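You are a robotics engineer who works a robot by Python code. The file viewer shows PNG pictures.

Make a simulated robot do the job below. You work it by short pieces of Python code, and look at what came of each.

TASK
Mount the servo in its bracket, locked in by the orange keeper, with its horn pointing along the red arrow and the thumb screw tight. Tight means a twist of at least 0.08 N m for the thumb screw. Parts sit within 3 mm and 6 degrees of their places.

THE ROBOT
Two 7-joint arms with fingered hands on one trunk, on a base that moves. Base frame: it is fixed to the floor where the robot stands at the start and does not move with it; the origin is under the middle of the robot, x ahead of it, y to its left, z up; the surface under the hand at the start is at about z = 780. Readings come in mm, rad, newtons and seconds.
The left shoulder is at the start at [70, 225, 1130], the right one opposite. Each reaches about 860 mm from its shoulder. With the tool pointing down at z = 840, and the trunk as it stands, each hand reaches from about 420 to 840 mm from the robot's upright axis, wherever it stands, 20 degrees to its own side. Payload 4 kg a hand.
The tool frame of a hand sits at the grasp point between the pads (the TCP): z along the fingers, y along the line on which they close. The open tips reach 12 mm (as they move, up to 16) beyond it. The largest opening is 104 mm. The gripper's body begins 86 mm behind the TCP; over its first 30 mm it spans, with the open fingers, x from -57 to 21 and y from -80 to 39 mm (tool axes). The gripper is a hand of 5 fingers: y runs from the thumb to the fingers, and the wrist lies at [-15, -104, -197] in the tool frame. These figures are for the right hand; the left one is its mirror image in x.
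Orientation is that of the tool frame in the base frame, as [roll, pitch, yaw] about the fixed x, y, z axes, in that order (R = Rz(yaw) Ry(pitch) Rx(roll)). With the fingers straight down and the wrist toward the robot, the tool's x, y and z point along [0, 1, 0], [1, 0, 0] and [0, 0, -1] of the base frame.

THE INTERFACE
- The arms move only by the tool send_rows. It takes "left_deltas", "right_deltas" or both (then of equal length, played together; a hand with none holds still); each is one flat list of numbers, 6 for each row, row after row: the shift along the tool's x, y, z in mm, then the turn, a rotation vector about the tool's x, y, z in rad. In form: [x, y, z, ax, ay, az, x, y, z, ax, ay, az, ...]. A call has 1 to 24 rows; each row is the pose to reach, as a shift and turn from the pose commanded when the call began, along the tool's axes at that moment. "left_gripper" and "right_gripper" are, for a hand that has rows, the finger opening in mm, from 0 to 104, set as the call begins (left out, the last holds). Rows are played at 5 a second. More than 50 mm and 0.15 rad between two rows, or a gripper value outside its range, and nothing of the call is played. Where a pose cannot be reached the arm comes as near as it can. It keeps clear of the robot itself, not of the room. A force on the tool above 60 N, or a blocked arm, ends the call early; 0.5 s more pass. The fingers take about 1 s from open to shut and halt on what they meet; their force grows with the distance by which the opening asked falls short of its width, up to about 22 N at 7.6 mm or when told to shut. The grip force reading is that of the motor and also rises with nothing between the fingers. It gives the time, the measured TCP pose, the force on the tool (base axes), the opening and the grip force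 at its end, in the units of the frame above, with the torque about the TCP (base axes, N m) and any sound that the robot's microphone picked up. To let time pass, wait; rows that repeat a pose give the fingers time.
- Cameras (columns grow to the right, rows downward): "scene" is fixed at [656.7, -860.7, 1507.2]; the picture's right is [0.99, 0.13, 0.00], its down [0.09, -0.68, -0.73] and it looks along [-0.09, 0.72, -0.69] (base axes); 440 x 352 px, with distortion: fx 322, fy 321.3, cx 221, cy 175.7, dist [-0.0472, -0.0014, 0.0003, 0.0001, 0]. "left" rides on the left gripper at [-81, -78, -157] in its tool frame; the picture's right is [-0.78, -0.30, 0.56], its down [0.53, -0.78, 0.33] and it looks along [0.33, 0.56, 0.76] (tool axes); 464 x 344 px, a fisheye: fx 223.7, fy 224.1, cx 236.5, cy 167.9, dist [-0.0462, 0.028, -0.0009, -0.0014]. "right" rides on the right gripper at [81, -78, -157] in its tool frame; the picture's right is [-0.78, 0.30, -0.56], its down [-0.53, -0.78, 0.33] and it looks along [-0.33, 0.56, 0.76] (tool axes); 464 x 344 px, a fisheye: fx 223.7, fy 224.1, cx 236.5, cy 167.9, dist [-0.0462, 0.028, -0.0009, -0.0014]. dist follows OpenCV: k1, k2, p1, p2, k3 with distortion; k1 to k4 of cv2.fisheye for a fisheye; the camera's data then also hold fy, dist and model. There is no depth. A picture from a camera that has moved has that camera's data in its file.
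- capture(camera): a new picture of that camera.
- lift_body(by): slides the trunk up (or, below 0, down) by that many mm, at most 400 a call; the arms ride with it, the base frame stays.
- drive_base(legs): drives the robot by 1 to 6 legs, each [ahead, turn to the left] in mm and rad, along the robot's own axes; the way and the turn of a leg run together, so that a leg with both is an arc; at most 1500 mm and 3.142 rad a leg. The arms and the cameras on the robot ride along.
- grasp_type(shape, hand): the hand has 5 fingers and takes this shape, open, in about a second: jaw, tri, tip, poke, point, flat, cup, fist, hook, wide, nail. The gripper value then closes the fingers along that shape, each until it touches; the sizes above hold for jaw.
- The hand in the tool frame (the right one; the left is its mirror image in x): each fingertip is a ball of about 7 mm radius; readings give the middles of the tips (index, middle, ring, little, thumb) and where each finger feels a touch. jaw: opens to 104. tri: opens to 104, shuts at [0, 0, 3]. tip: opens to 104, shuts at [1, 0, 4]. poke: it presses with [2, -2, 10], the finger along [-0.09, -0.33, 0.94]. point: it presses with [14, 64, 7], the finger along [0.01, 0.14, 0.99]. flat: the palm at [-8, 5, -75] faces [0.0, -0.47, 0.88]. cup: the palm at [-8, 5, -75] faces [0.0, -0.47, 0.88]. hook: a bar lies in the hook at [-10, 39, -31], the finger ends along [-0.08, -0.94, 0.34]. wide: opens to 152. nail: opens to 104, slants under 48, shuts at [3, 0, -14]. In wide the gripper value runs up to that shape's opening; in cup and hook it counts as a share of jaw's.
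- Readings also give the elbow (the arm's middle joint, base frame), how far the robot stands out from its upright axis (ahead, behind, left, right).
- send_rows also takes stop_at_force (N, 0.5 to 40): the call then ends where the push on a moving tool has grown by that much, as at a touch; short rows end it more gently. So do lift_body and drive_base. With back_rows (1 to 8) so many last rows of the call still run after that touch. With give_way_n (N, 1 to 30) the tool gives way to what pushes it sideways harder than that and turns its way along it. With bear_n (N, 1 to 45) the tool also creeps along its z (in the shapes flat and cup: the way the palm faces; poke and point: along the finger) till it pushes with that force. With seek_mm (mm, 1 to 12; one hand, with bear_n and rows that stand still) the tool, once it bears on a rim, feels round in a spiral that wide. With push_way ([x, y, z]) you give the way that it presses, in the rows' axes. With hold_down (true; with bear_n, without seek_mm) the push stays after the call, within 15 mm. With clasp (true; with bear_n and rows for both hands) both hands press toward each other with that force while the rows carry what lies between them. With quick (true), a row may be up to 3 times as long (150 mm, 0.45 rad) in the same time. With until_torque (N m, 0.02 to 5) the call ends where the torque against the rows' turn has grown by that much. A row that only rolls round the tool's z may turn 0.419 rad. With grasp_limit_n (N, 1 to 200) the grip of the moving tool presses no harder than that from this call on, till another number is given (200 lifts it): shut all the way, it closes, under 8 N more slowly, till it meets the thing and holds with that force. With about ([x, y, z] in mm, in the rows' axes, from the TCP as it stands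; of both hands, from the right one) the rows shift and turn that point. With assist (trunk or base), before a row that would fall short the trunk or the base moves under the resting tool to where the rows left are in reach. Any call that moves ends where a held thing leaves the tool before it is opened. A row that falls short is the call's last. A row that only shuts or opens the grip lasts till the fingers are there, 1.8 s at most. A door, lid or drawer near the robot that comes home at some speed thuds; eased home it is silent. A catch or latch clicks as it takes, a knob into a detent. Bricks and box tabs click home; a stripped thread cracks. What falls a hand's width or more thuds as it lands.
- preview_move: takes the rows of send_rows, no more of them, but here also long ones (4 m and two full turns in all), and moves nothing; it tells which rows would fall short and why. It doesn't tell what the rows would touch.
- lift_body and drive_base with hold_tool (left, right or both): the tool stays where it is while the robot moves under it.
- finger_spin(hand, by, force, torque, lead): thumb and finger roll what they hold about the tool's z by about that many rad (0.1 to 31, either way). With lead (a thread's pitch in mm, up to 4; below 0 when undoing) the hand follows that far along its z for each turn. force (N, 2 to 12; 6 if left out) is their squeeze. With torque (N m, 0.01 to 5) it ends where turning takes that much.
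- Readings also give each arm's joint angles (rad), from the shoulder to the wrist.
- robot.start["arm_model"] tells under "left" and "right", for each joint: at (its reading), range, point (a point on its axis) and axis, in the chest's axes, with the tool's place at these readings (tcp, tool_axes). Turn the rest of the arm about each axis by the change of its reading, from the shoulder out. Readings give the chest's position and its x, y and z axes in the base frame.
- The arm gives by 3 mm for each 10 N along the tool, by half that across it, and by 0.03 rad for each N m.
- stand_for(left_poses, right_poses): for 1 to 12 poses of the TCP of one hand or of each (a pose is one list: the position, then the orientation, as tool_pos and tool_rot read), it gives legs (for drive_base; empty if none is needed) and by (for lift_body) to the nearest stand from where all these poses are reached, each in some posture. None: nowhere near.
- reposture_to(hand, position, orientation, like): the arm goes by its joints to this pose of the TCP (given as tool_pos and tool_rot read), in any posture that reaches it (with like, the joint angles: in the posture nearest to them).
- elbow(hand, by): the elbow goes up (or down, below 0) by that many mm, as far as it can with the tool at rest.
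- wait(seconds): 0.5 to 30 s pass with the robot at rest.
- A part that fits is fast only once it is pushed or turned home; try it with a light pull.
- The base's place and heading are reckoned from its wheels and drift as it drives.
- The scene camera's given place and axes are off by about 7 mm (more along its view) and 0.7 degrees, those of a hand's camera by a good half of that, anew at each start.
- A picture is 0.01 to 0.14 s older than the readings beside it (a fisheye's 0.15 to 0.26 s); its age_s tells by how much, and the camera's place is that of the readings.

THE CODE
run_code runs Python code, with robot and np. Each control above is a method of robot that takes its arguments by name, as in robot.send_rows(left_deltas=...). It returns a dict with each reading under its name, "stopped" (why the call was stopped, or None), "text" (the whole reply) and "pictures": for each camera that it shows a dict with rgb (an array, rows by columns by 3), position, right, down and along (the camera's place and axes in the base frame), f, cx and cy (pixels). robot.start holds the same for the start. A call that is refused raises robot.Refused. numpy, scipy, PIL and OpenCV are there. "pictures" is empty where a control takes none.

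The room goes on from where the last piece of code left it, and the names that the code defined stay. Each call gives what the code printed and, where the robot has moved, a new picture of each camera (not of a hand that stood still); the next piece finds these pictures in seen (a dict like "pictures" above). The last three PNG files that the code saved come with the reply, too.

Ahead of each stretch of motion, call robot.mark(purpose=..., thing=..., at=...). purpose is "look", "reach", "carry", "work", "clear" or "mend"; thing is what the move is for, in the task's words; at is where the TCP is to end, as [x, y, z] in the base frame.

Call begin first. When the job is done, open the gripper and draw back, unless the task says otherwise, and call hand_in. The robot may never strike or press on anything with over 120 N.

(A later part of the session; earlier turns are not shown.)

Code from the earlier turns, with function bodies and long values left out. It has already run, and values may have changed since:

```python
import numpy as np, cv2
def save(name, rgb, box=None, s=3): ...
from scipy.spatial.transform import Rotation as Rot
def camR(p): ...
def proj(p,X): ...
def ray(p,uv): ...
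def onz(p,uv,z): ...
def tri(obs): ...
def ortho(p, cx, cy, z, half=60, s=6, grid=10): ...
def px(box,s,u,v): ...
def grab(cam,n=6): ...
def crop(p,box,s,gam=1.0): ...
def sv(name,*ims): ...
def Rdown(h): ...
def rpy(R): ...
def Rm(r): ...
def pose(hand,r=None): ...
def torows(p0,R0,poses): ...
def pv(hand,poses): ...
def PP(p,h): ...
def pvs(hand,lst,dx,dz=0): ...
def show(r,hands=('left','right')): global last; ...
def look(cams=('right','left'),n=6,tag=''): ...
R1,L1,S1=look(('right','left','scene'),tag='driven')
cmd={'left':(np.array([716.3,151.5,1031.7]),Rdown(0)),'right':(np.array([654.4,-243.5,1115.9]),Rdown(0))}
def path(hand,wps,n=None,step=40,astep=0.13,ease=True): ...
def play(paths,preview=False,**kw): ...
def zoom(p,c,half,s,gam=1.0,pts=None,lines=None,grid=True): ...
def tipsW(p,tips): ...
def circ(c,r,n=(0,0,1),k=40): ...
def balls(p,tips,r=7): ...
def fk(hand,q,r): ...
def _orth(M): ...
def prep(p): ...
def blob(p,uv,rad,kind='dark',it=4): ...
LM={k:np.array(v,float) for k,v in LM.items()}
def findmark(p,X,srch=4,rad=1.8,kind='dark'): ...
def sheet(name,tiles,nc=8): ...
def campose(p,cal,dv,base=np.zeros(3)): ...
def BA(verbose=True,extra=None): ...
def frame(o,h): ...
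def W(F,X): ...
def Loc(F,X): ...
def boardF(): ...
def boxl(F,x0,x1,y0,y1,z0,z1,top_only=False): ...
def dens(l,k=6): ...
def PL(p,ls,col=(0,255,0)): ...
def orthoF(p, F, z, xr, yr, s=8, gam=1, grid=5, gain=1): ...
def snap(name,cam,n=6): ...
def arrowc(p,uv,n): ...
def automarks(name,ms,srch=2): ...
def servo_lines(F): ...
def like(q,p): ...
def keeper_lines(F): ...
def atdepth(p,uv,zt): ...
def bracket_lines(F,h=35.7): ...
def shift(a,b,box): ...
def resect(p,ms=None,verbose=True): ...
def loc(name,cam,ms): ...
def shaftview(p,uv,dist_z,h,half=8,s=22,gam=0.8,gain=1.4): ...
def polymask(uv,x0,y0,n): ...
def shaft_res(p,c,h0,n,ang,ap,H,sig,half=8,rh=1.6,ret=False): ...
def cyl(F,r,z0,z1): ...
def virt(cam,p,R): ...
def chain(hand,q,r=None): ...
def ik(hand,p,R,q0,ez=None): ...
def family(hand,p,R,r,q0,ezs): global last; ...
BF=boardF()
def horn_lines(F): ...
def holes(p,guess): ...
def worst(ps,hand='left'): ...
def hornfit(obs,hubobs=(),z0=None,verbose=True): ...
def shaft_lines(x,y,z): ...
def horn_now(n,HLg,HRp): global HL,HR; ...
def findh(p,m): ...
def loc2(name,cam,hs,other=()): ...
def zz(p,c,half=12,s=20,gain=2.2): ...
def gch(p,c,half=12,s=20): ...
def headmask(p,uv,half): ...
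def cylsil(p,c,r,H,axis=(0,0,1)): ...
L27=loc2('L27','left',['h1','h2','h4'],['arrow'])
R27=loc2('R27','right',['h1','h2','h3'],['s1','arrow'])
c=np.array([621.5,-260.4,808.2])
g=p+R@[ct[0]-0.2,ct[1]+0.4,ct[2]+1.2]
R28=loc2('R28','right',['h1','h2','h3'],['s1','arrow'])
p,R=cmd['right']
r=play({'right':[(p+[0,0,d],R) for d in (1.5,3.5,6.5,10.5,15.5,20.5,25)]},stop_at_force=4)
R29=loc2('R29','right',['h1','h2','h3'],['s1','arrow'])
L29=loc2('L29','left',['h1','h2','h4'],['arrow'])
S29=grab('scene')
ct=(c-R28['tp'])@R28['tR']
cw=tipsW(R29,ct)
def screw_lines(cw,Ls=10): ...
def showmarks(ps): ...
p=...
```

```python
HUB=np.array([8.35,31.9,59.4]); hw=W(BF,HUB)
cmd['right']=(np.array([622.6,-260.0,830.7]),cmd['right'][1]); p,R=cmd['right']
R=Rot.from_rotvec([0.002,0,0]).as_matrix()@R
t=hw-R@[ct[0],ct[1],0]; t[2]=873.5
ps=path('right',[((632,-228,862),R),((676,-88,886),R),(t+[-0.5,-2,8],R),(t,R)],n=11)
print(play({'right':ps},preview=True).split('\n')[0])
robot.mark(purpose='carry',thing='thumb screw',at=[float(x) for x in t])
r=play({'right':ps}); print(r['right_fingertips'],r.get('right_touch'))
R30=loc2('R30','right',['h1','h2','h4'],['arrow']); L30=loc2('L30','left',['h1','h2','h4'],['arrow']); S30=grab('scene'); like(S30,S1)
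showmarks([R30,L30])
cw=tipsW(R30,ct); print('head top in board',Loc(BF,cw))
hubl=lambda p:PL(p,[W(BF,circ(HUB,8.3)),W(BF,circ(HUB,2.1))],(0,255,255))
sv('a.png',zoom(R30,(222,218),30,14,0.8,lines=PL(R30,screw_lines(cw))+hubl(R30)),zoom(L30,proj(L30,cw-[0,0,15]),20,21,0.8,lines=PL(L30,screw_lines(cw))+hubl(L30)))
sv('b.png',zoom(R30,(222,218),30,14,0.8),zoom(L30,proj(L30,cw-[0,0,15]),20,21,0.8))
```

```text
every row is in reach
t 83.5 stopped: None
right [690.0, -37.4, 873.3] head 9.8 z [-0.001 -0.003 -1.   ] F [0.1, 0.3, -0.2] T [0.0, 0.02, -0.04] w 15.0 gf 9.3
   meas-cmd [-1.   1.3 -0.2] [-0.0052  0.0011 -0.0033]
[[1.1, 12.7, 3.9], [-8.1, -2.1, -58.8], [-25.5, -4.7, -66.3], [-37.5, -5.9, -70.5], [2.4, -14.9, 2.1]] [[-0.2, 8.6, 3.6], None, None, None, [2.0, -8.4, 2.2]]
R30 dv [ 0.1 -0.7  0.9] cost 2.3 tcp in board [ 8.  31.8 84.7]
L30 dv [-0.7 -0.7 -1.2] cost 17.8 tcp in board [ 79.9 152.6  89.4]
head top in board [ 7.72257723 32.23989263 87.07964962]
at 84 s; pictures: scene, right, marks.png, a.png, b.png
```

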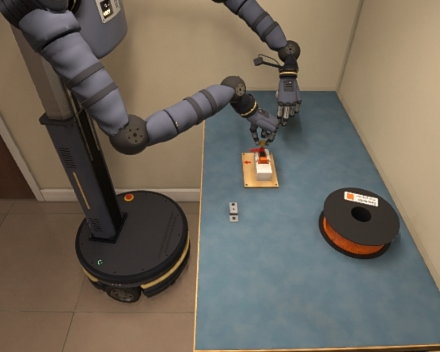

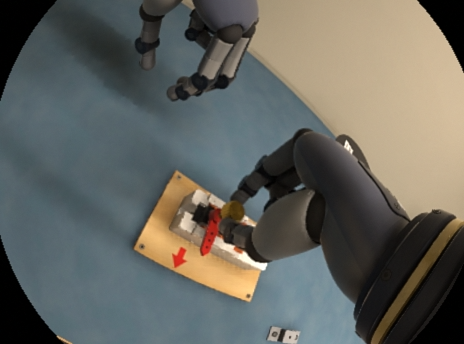

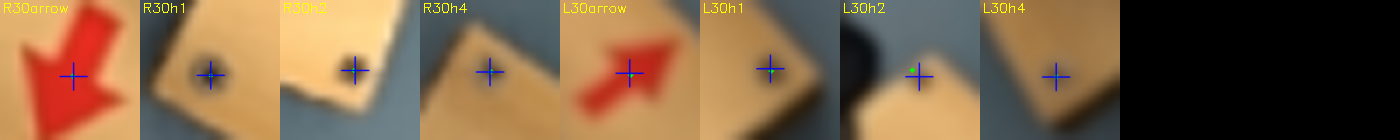

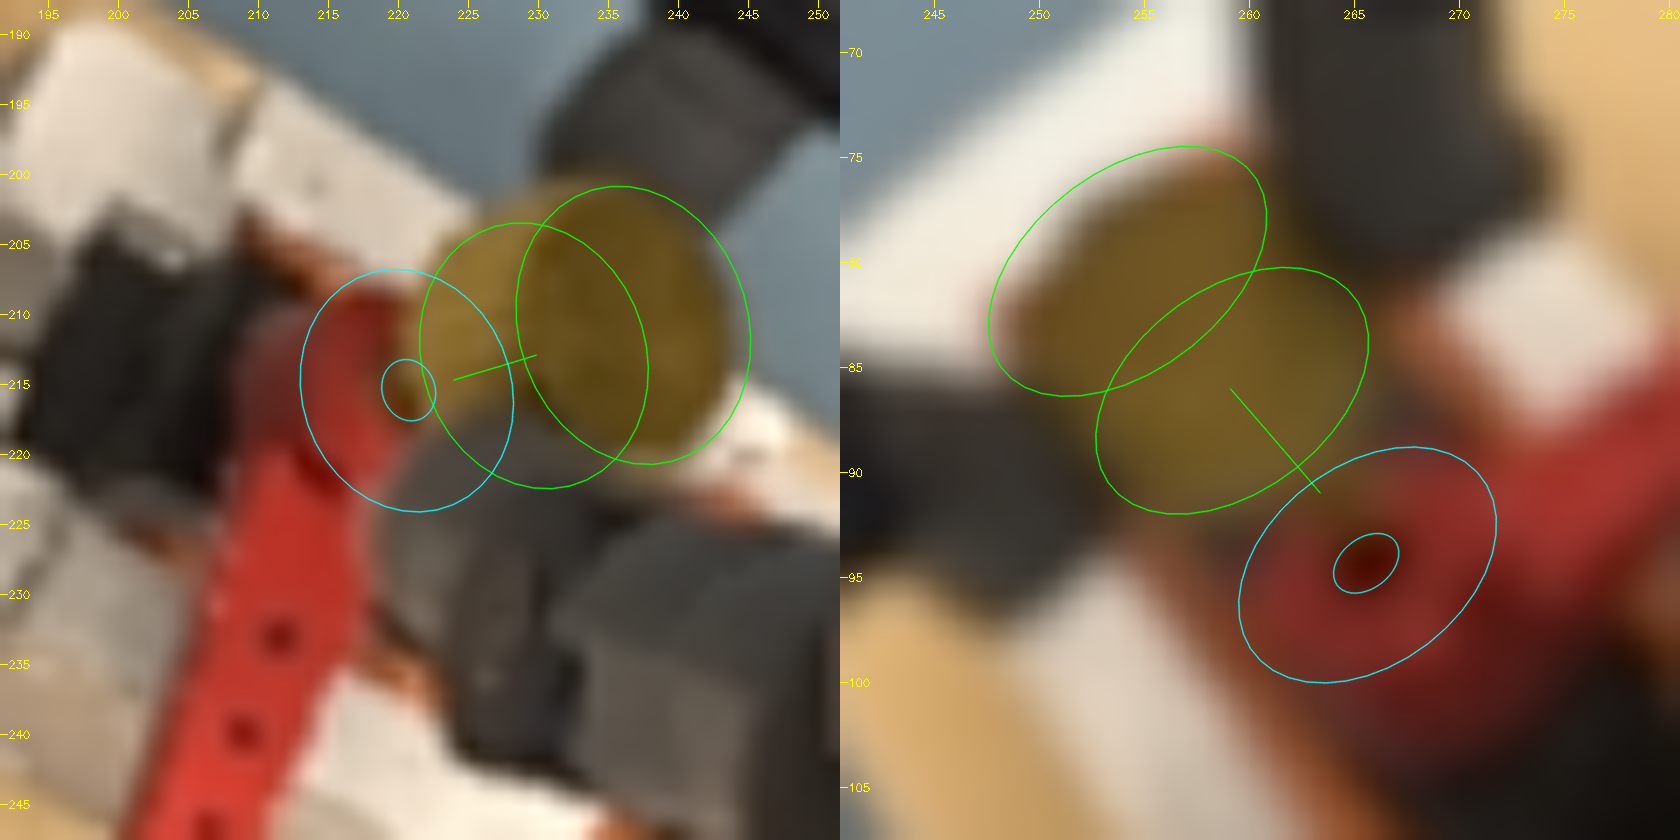

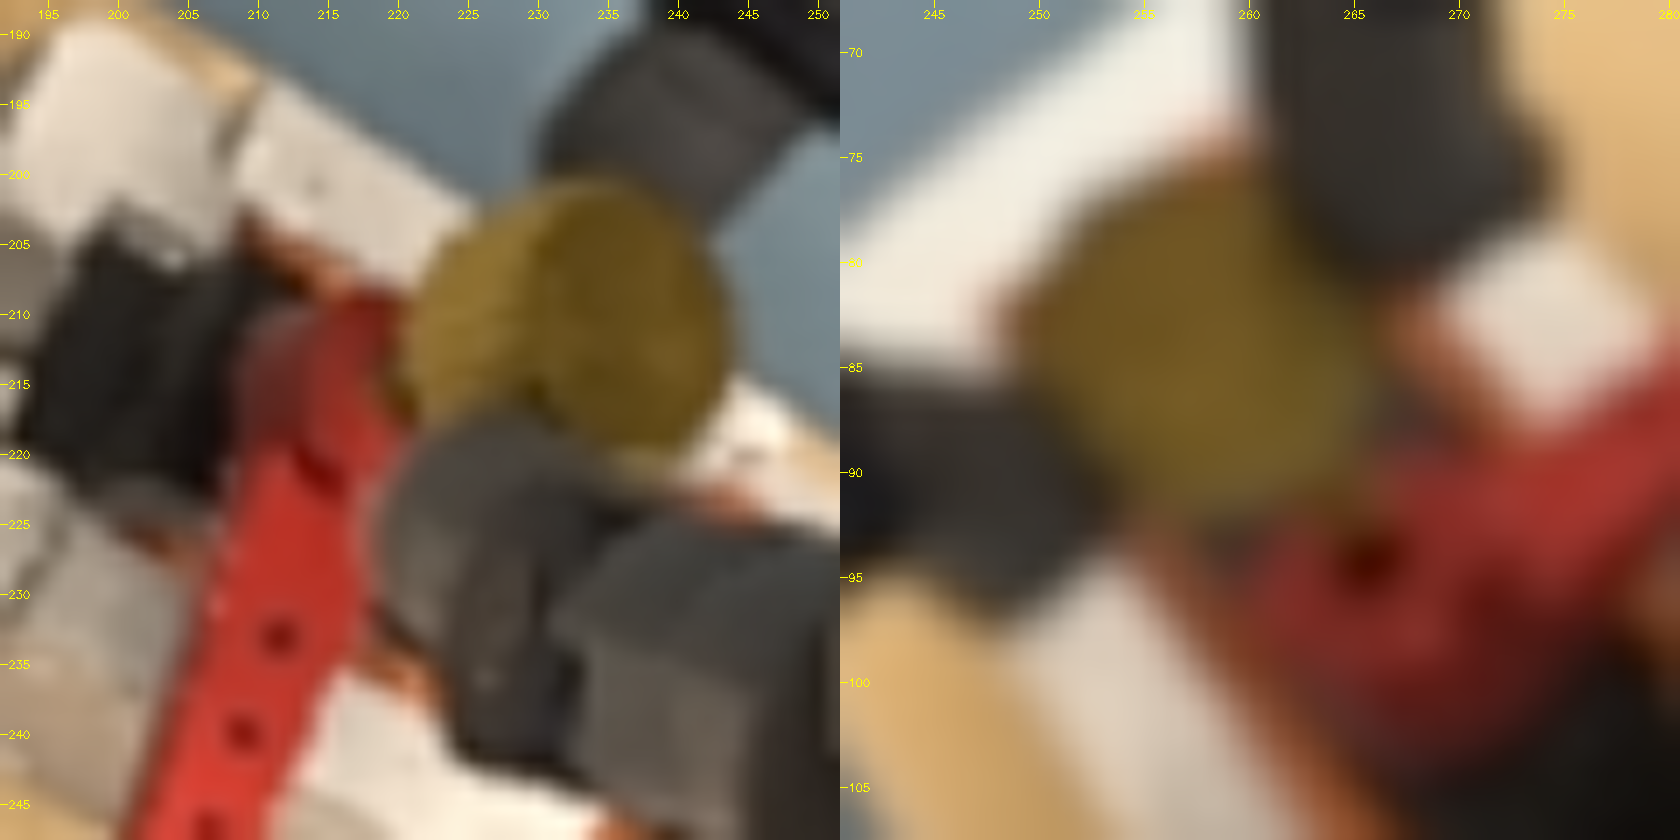

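```python
L30['obs'].pop('h2'); L30['obs']['hubS']=blob(L30,(265.6,94.2),1.8,'darkred',it=3); LM['hubS']=hw; resect(L30)
ct2=ct+[1.1,0,0]; cw=tipsW(R30,ct2); cb=Loc(BF,cw); print('head top in board',cb)
for Ls in (10,11,12,13): print(Ls,proj(L30,cw-[0,0,11+Ls]).round(2),proj(R30,cw-[0,0,11+Ls]).round(2))
def screw_lines(cw,Ls=12): return cyl(frame(cw,0),8.4,-11,0)+cyl(frame(cw,0),1.5,-11-Ls,-11)
def lum(p,g=2):
    q=dict(p); q['rgbf']=np.repeat(p['rgbf'][...,1:2],3,2)*g; return q
sv('a.png',zoom(R30,(226,214),20,16,0.8,lines=PL(R30,screw_lines(cw))+hubl(R30)),zoom(L30,proj(L30,cw-[0,0,15]),16,20,0.8,lines=PL(L30,screw_lines(cw))+hubl(L30)),zoom(S30,proj(S30,cw-[0,0,15]),10,32,0.8,lines=PL(S30,screw_lines(cw))+hubl(S30)))
sv('b.png',zoom(lum(R30),(226,214),20,16,0.8),zoom(lum(L30,2.6),proj(L30,cw-[0,0,15]),16,20,1.3),zoom(S30,proj(S30,cw-[0,0,15]),10,32,0.8))
```

```text
L30 dv [-0.8 -0.2 -0.9] cost 3.0 tcp in board [ 79.9 153.1  89.6]
head top in board [ 7.68780527 33.33932455 87.07329701]
10 [263.97  91.49] [222.92 214.1 ]
11 [264.38  91.97] [222.36 214.28]
12 [264.79  92.45] [221.8  214.45]
13 [265.2   92.93] [221.24 214.62]
at 84 s; pictures: a.png, b.png
```

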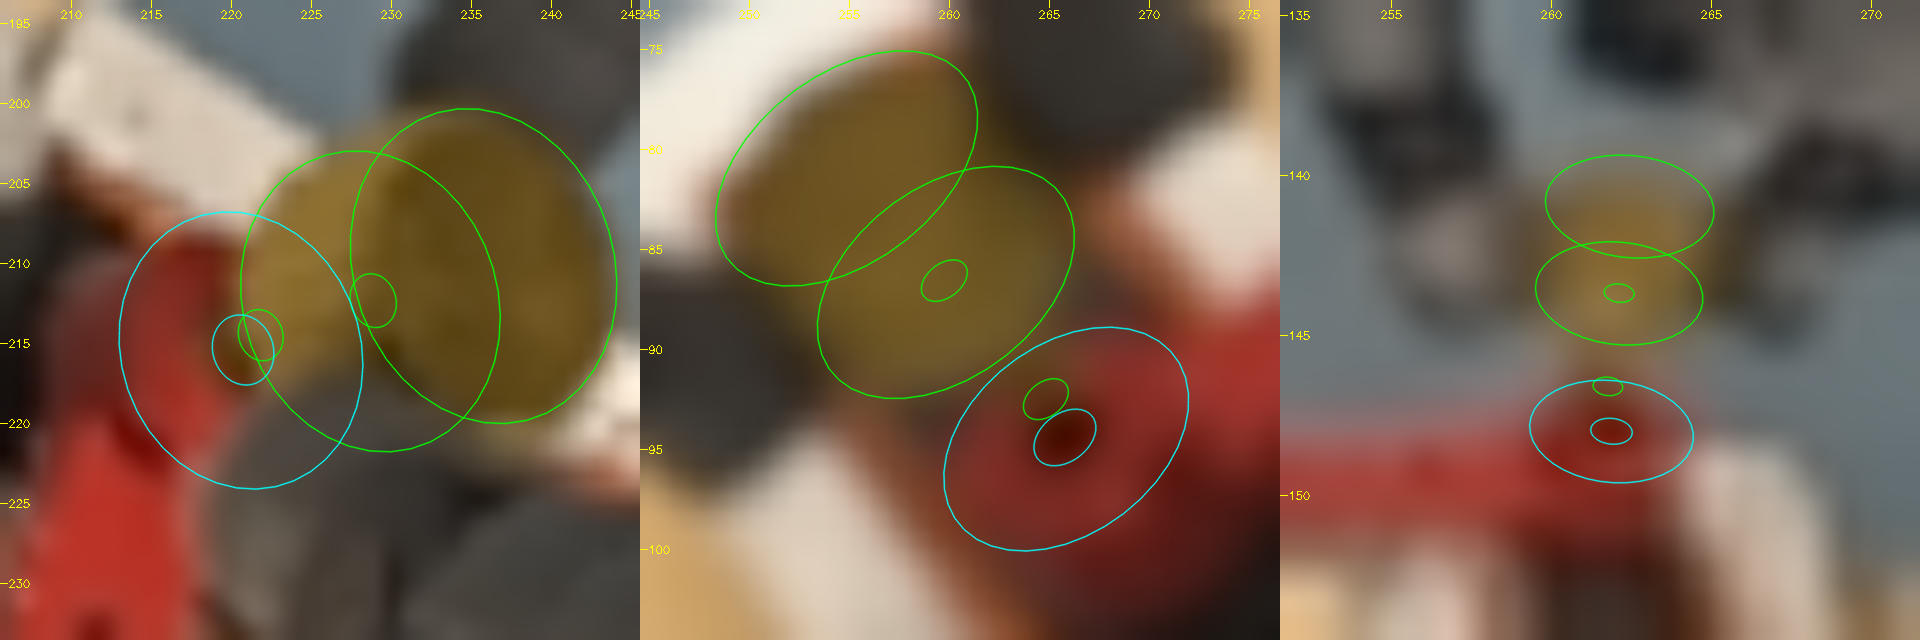

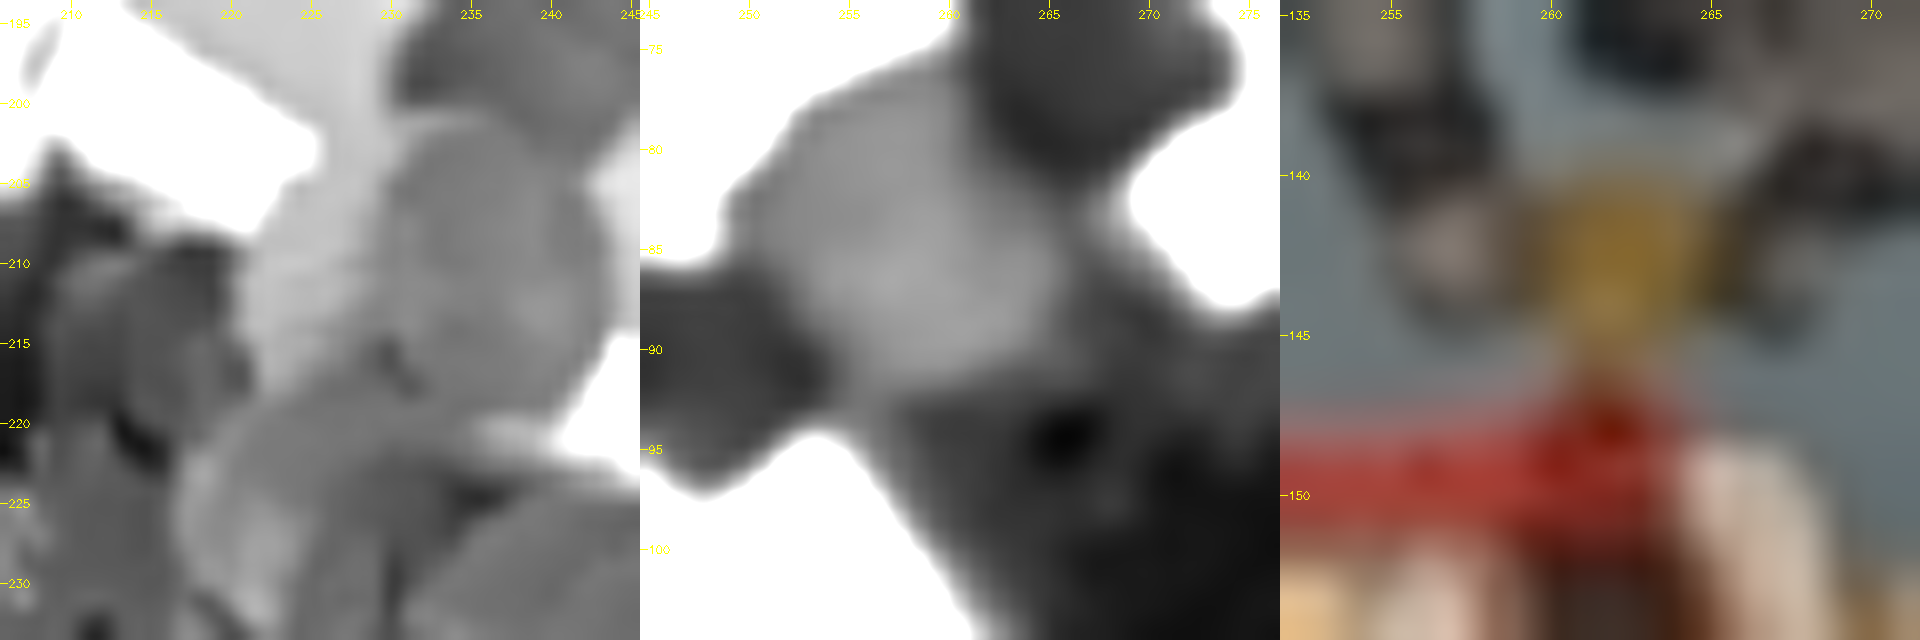

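```python
def toolcyl(p,c,tx,ty,r=8.4,H=11,Ls=12):
    # c: centre of head in tool, tx/ty: tip direction leaning toward tool x / y (deg)
    ax=np.array([np.tan(np.radians(tx)),np.tan(np.radians(ty)),1.]); ax/=np.linalg.norm(ax); A=p['tR']@ax; C=tipsW(p,c)
    return [circ(C-A*H/2,r,A),circ(C+A*H/2,r,A),circ(C+A*(H/2+Ls),1.5,A),np.array([C+A*H/2,C+A*(H/2+Ls)])]
def rb(p,g=2.2):
    q=dict(p); a=p['rgbf']; q['rgbf']=np.repeat((a@[0.3,0.59,0.11])[...,None],3,2); q['rgbf']=(q['rgbf']-50)*3; return q
sheet('a.png',[zoom(p,(233,211),17,14,1) for p in (R27,R28,R29,R30)]+[zoom(rb(p),(233,211),17,14,1) for p in (R27,R28,R29,R30)],4)
c0=ct+[0,0,5.5]
sheet('b.png',[zoom(R30,(231,211),17,14,0.8,lines=PL(R30,toolcyl(R30,c0+d,tx,ty))) for d,tx,ty in (([1,0,0],0,0),([1,0,0],6,0),([1,0,0],11,0),([1,0,0],6,-6))]+[zoom(L30,(259,86),14,17,0.8,lines=PL(L30,toolcyl(R30,c0+d,tx,ty))) for d,tx,ty in (([1,0,0],0,0),([1,0,0],6,0),([1,0,0],11,0),([1,0,0],6,-6))],4)
```

```text
at 84 s; pictures: a.png, b.png
```

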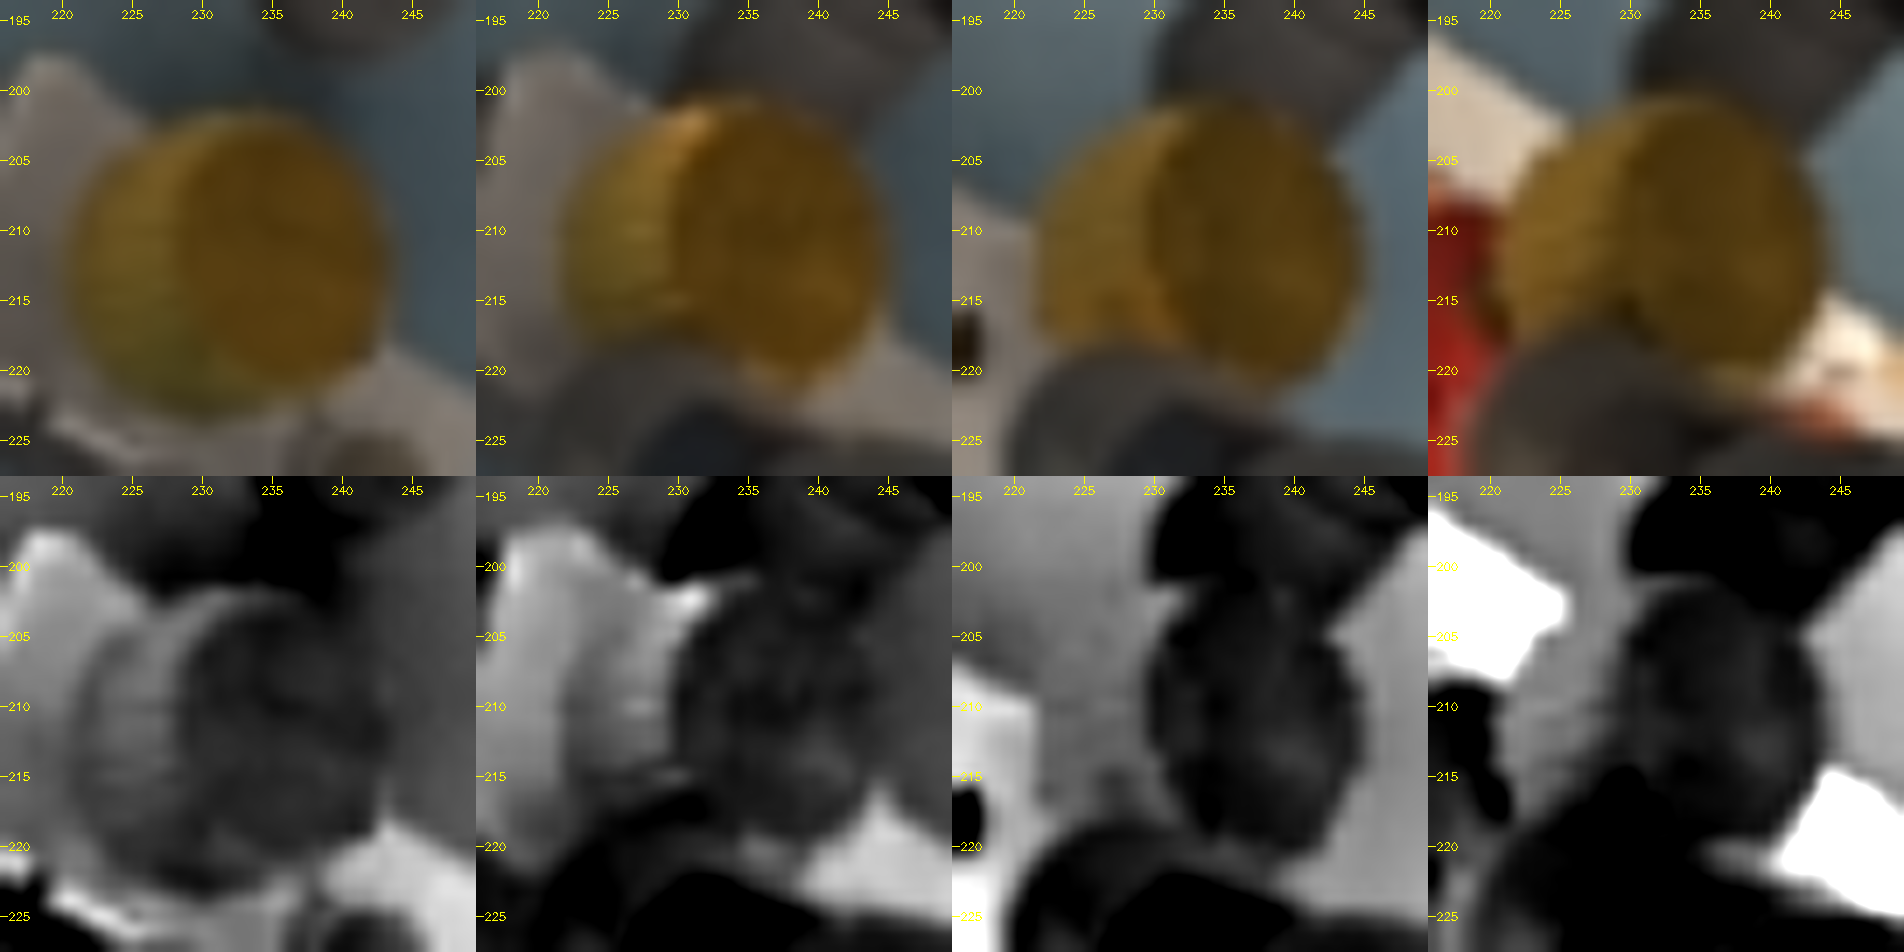

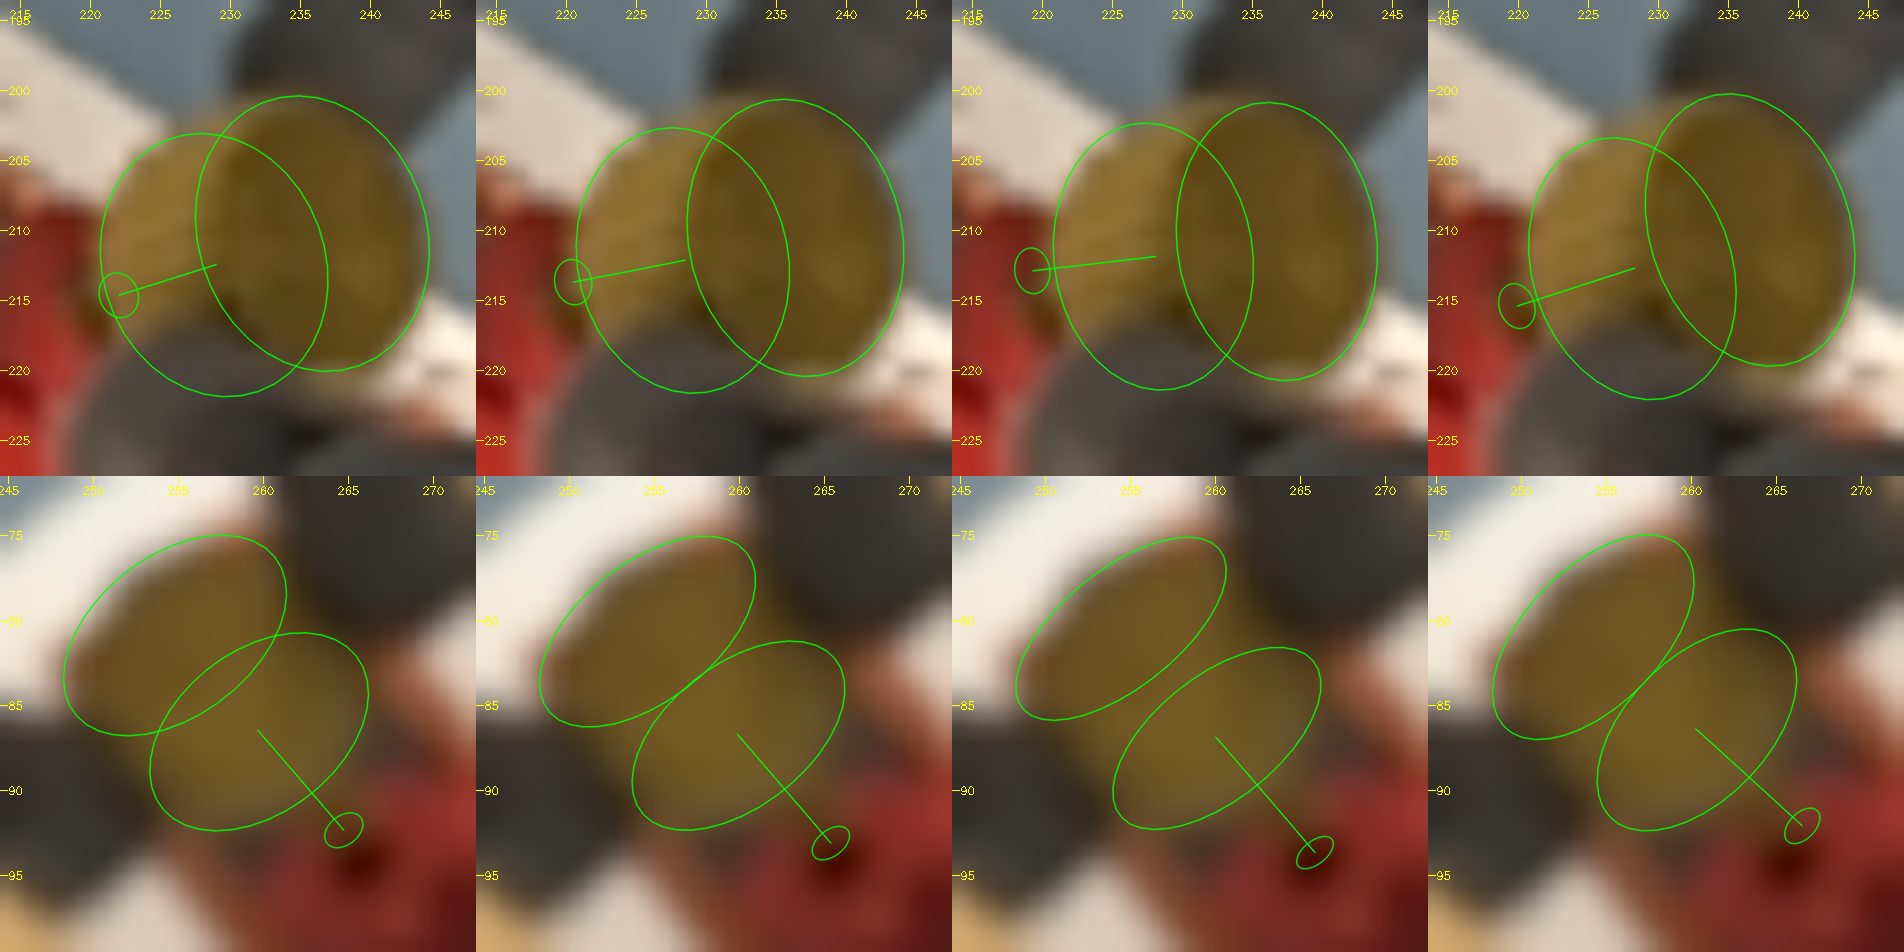

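```python
p,R=cmd['right']; d=BF[1]@[0.65,-1.35,-3.2]
r=play({'right':[(p+d,R)]}); print(r['right_fingertips'],r.get('right_touch'))
def chk(n,ctn):
    Rn=loc2('R%d'%n,'right',['h1','h2','h4'],['arrow']); Ln=loc2('L%d'%n,'left',['h1','h4'],['arrow'])
    cw=tipsW(Rn,ctn); print('head top in board',Loc(BF,cw).round(2))
    sv('a.png',zoom(Rn,(226,214),20,16,0.8,lines=PL(Rn,screw_lines(cw))+hubl(Rn)),zoom(Ln,(261,89),16,20,0.8,lines=PL(Ln,screw_lines(cw))+hubl(Ln)),zoom(Ln,(261,89),16,20,0.7))
    return Rn,Ln,cw
ct2=ct+[1.0,0,0]
R31,L31,cw=chk(31,ct2)
```

```text
t 84.1 stopped: None
right [691.7, -39.6, 870.3] head 9.8 z [ 0.001 -0.003 -1.   ] F [0.0, 1.1, 0.2] T [-0.02, -0.03, -0.02] w 14.9 gf 9.2
   meas-cmd [-0.1  0.4  0. ] [-0.0049 -0.0011 -0.0033]
[[1.1, 12.7, 3.9], [-8.1, -2.1, -58.8], [-25.5, -4.7, -66.3], [-37.5, -5.9, -70.5], [2.4, -14.9, 2.1]] [[0.5, 8.7, 4.8], None, None, None, [2.3, -9.4, 2.0]]
R31 dv [-0.9  0.4 -0.2] cost 1.6 tcp in board [ 8.4 31.  80.7]
L31 dv [-0.5 -0.2  0. ] cost 1.0 tcp in board [ 80.  153.1  90.3]
head top in board [ 8.07 32.42 83.01]
at 84 s; pictures: scene, right, a.png
```

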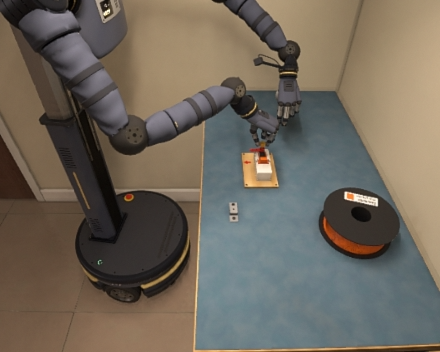

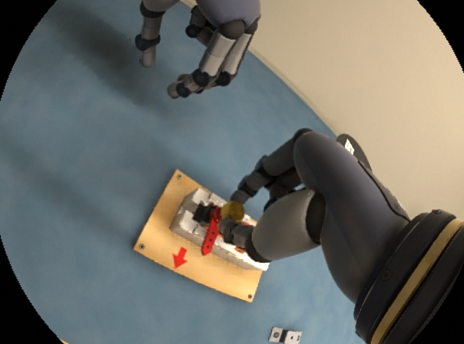

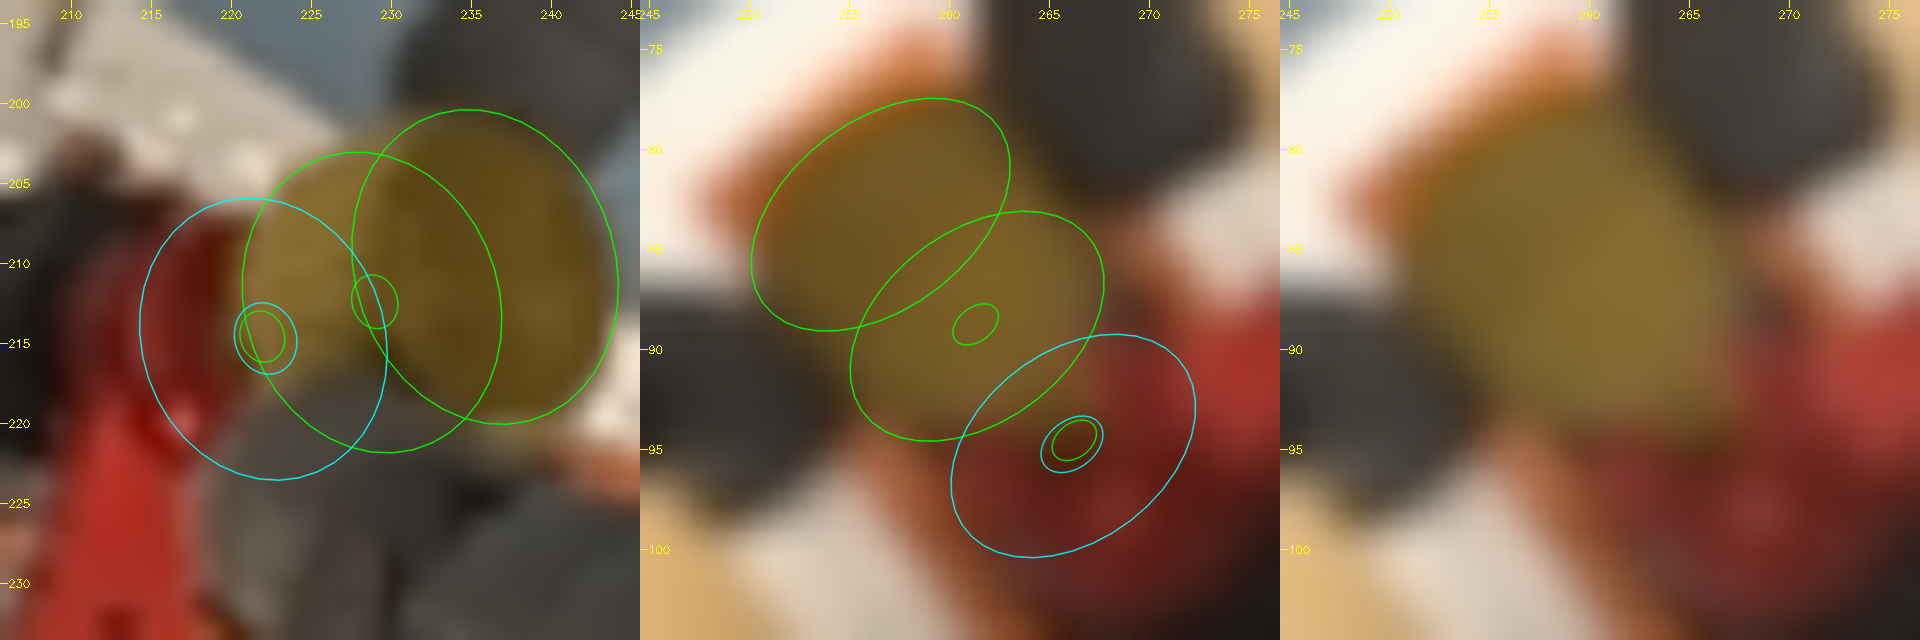

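```python
p,R=cmd['right']; p1=p+BF[1]@[0.1,-0.4,0]
robot.mark(purpose='carry',thing='thumb screw',at=[float(x) for x in p1+[0,0,-7]])
r=play({'right':[(p1+[0,0,-d],R) for d in (0.7,1.5,2.3,3.1,4,5,6,6.8,7.6,8.4,9.2,10,10.8,11.6,12.4)]},stop_at_force=2.5); print(r['right_fingertips'],r.get('right_touch'))
R32,L32,cw=chk(32,ct2)
```

```text
t 86.5 stopped: stopped in row 9 (right hand): the force on the tool changed by as much as was asked; the commanded pose now lies on the row's line, as far along as the tool got
right [692.6, -40.3, 867.1] head 9.8 z [ 0.001 -0.003 -1.   ] F [0.7, 1.6, 0.2] T [0.0, 0.0, 0.01] w 14.4 gf 9.2
   meas-cmd [0. 0. 0.] [0. 0. 0.]
[[1.1, 12.7, 3.9], [-8.1, -2.1, -58.8], [-25.5, -4.7, -66.3], [-37.5, -5.9, -70.5], [1.4, -15.0, 3.4]] [[1.2, 7.3, 4.2], None, None, None, [1.8, -8.9, 3.2]]
R32 dv [-0.9  0.  -1.5] cost 2.9 tcp in board [ 8.9 30.1 75. ]
L32 dv [-0.6 -0.3 -0.3] cost 1.2 tcp in board [ 79.8 153.4  90.1]
head top in board [ 8.59 31.57 77.3 ]
at 86 s; pictures: scene, right, a.png
```

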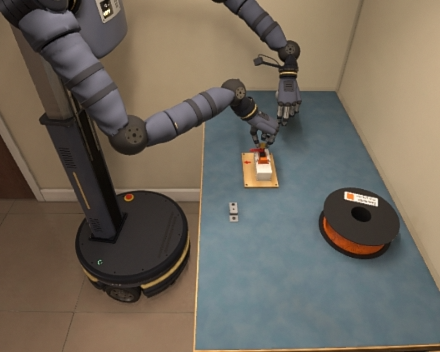

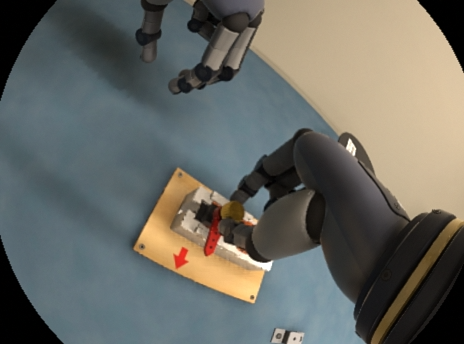

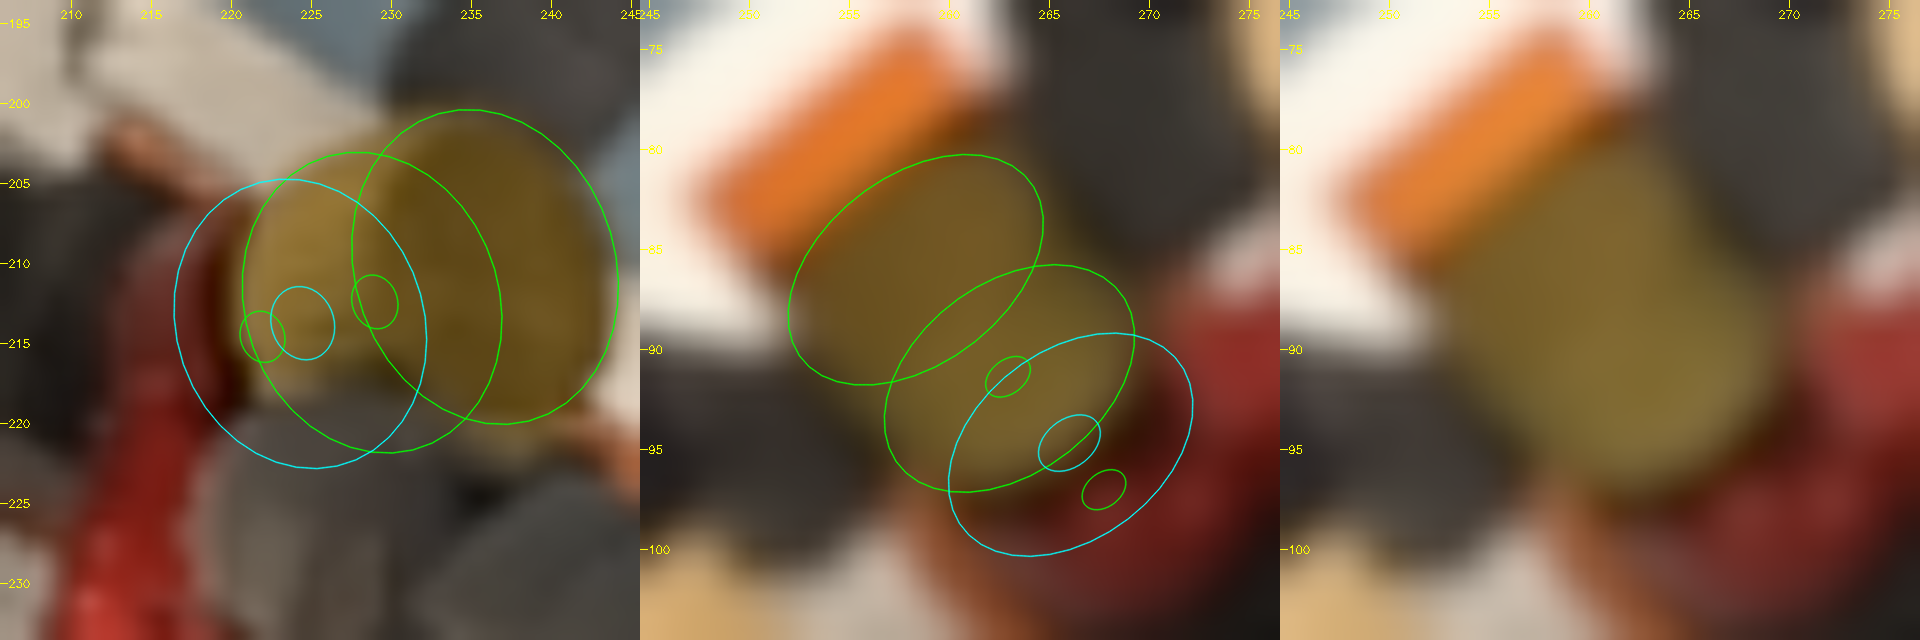

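```python
p,R=cmd['right']
robot.mark(purpose='work',thing='thumb screw',at=[float(x) for x in p+[0,1,-7]])
r=play({'right':[(p+BF[1]@[0,0.9,-0.7],R)]})
r=robot.finger_spin(hand='right',by=12.6,force=6,torque=0.06,lead=0.7); show(r,('right',)); print(r['text'])
cmd['right']=pose('right')
def chk2(n):
    Rn=loc2('R%d'%n,'right',['h1','h2','h4'],['arrow']); Ln=loc2('L%d'%n,'left',['h1','h4'],['arrow']); return Rn,Ln
def showhead(Rn,Ln,z,xy=(8.4,31.9),name='a.png'):
    cw=W(BF,[xy[0],xy[1],z]); sl=cyl(frame(cw,0),8.4,-11,0)
    sv(name,zoom(Rn,(226,216),24,13,0.8,lines=PL(Rn,sl)+hubl(Rn)),zoom(Ln,(265,90),20,16,0.8,lines=PL(Ln,sl)+hubl(Ln)),zoom(Ln,(272,90),26,12,0.7))
R33,L33=chk2(33); showhead(R33,L33,76)
```

```text
t 86.7 stopped: None
right [692.7, -40.3, 867.0] head 9.8 z [ 0.001 -0.003 -1.   ] F [-0.5, 2.1, 0.9] T [0.02, 0.02, -0.02] w 14.4 gf 9.2
   meas-cmd [ 0.2 -0.9  0.6] [0. 0. 0.]
t 120.8 stopped: None
right [691.8, -39.8, 863.9] head 9.8 z [-0.001 -0.003 -1.   ] F [-0.4, 0.7, -0.1] T [-0.01, 0.02, 0.0] w 23.7 gf 0.1
time_s: 120.8
left_tool_pos: [745.4, 92.9, 880.2]
left_tool_rot: [3.141, 0.0, 0.106]
left_contact_force: [0.4, 0.2, -0.5]
left_torque: [-0.02, 0.01, -0.02]
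left_gripper_width: 24.9
left_gripper_force: 0.0
left_shape: tri
left_fingertips: [[-8.4, 19.8, 3.8], [7.7, 19.7, 3.9], [25.6, -7.2, -55.9], [36.8, -7.6, -62.6], [-0.2, -21.2, 3.4]]
left_joint angles: [1.306, 0.293, -2.035, 0.771, -0.565, 0.791, 1.648]
left_elbow: [503.7, 301.1, 1238.0]
right_tool_pos: [691.8, -39.8, 863.9]
right_tool_rot: [-3.14, 0.003, 1.742]
right_contact_force: [-0.4, 0.7, -0.1]
right_torque: [-0.01, 0.02, 0.0]
right_gripper_width: 23.7
right_gripper_force: 0.1
right_shape: tip
right_fingertips: [[6.4, 16.6, 3.9], [-7.9, -2.7, -51.1], [-25.3, -6.8, -59.7], [-37.5, -6.9, -65.4], [-4.2, -18.1, 4.2]]
right_joint angles: [0.52, 0.239, -0.876, 1.473, 0.134, -1.138, 0.707]
right_elbow: [368.7, -288.4, 1053.8]
trunk travel left (down, up): [-824.0, 116.0]
robot x, y, heading: [128.3, 2.2, 0.001]
stands out: [684.0, 270.0, 381.0, 366.0]
chest position: [126.3, -1.1, 1328.7]
chest axes: [[1.0, -0.0009, -0.0002], [0.0009, 1.0, 0.0], [0.0002, 0.0, 1.0]]
stops so far: 1
fingers rolled: 12.619
strokes: 17
R33 dv [-0.3 -0.6 -0.6] cost 1.4 tcp in board [ 8.4 29.5 73.1]
L33 dv [-0.6 -0.4  0. ] cost 0.9 tcp in board [ 80.  153.   90.4]
at 121 s; pictures: scene, right, a.png
```

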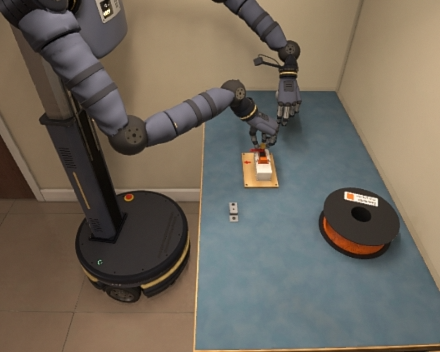

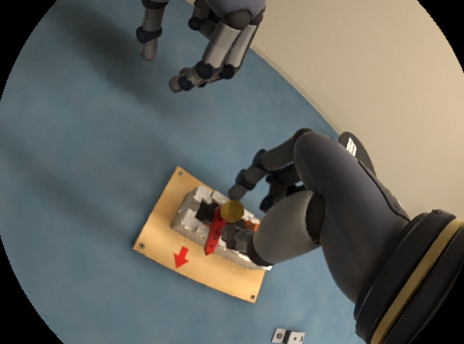

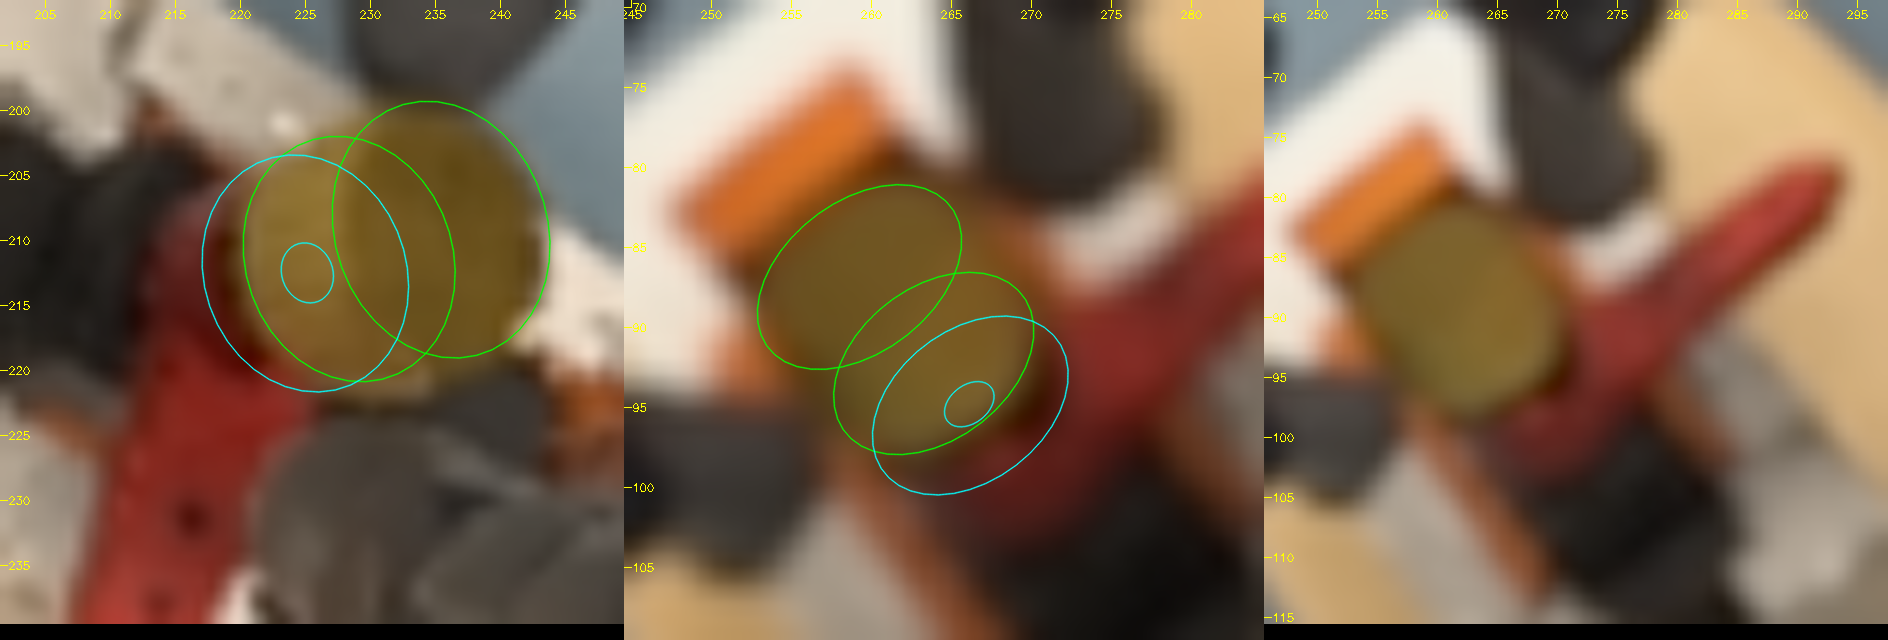

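```python
def yel(p,x0,y0,n):
    a=p['rgbf'][y0:y0+n,x0:x0+n]; R_,G,B=a[...,0],a[...,1],a[...,2]
    return np.clip(((G-B)/(G+8)-0.12)/0.38,0,1)*np.clip((G/(R_+1)-0.45)/0.25,0,1)
def headfit(ps,z0,fixxy=None,r=8.4,H=11,show_=True):
    data=[]
    for p in ps:
        uv=proj(p,W(BF,[8.4,31.9,z0-5.5])); n=36 if p['cam']=='right' else 28; x0=int(uv[0])-n//2; y0=int(uv[1])-n//2; data.append((p,x0,y0,n,yel(p,x0,y0,n)))
    return data
ims=[]
for pp in (R32,R33,L32,L33):
    (p,x0,y0,n,m),=headfit([pp],76.5); q=dict(p); f=np.zeros_like(p['rgbf']); f[y0:y0+n,x0:x0+n]=m[...,None]*255; q['rgbf']=f
    ls=[]
    for z,col in ((77.3,(0,255,0)),(74.3,(255,0,0))):
        h=cylsil(p,W(BF,[8.4,31.9,z]),8.4,11); ls.append((np.vstack([h,h[:1]]),col))
    ims.append(cv2.resize(zoom(q,(x0+n//2,y0+n//2),n//2,16,1,lines=ls),(480,480)))
ims2=[]
for p in (R32,R33,L32,L33):
    uv=proj(p,W(BF,[8.4,31.9,71])); n=36 if p['cam']=='right' else 28; ls=[]
    for z,col in ((77.3,(0,255,0)),(74.3,(255,0,0))):
        h=cylsil(p,W(BF,[8.4,31.9,z]),8.4,11); ls.append((np.vstack([h,h[:1]]),col))
    q=dict(p); q['rgbf']=np.repeat(p['rgbf'][...,1:2],3,2)*2.3
    ims2.append(cv2.resize(zoom(q,uv,n//2,16,1,lines=ls),(480,480)))
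sheet('a.png',ims+ims2,4)
```

```text
at 121 s; pictures: a.png
```

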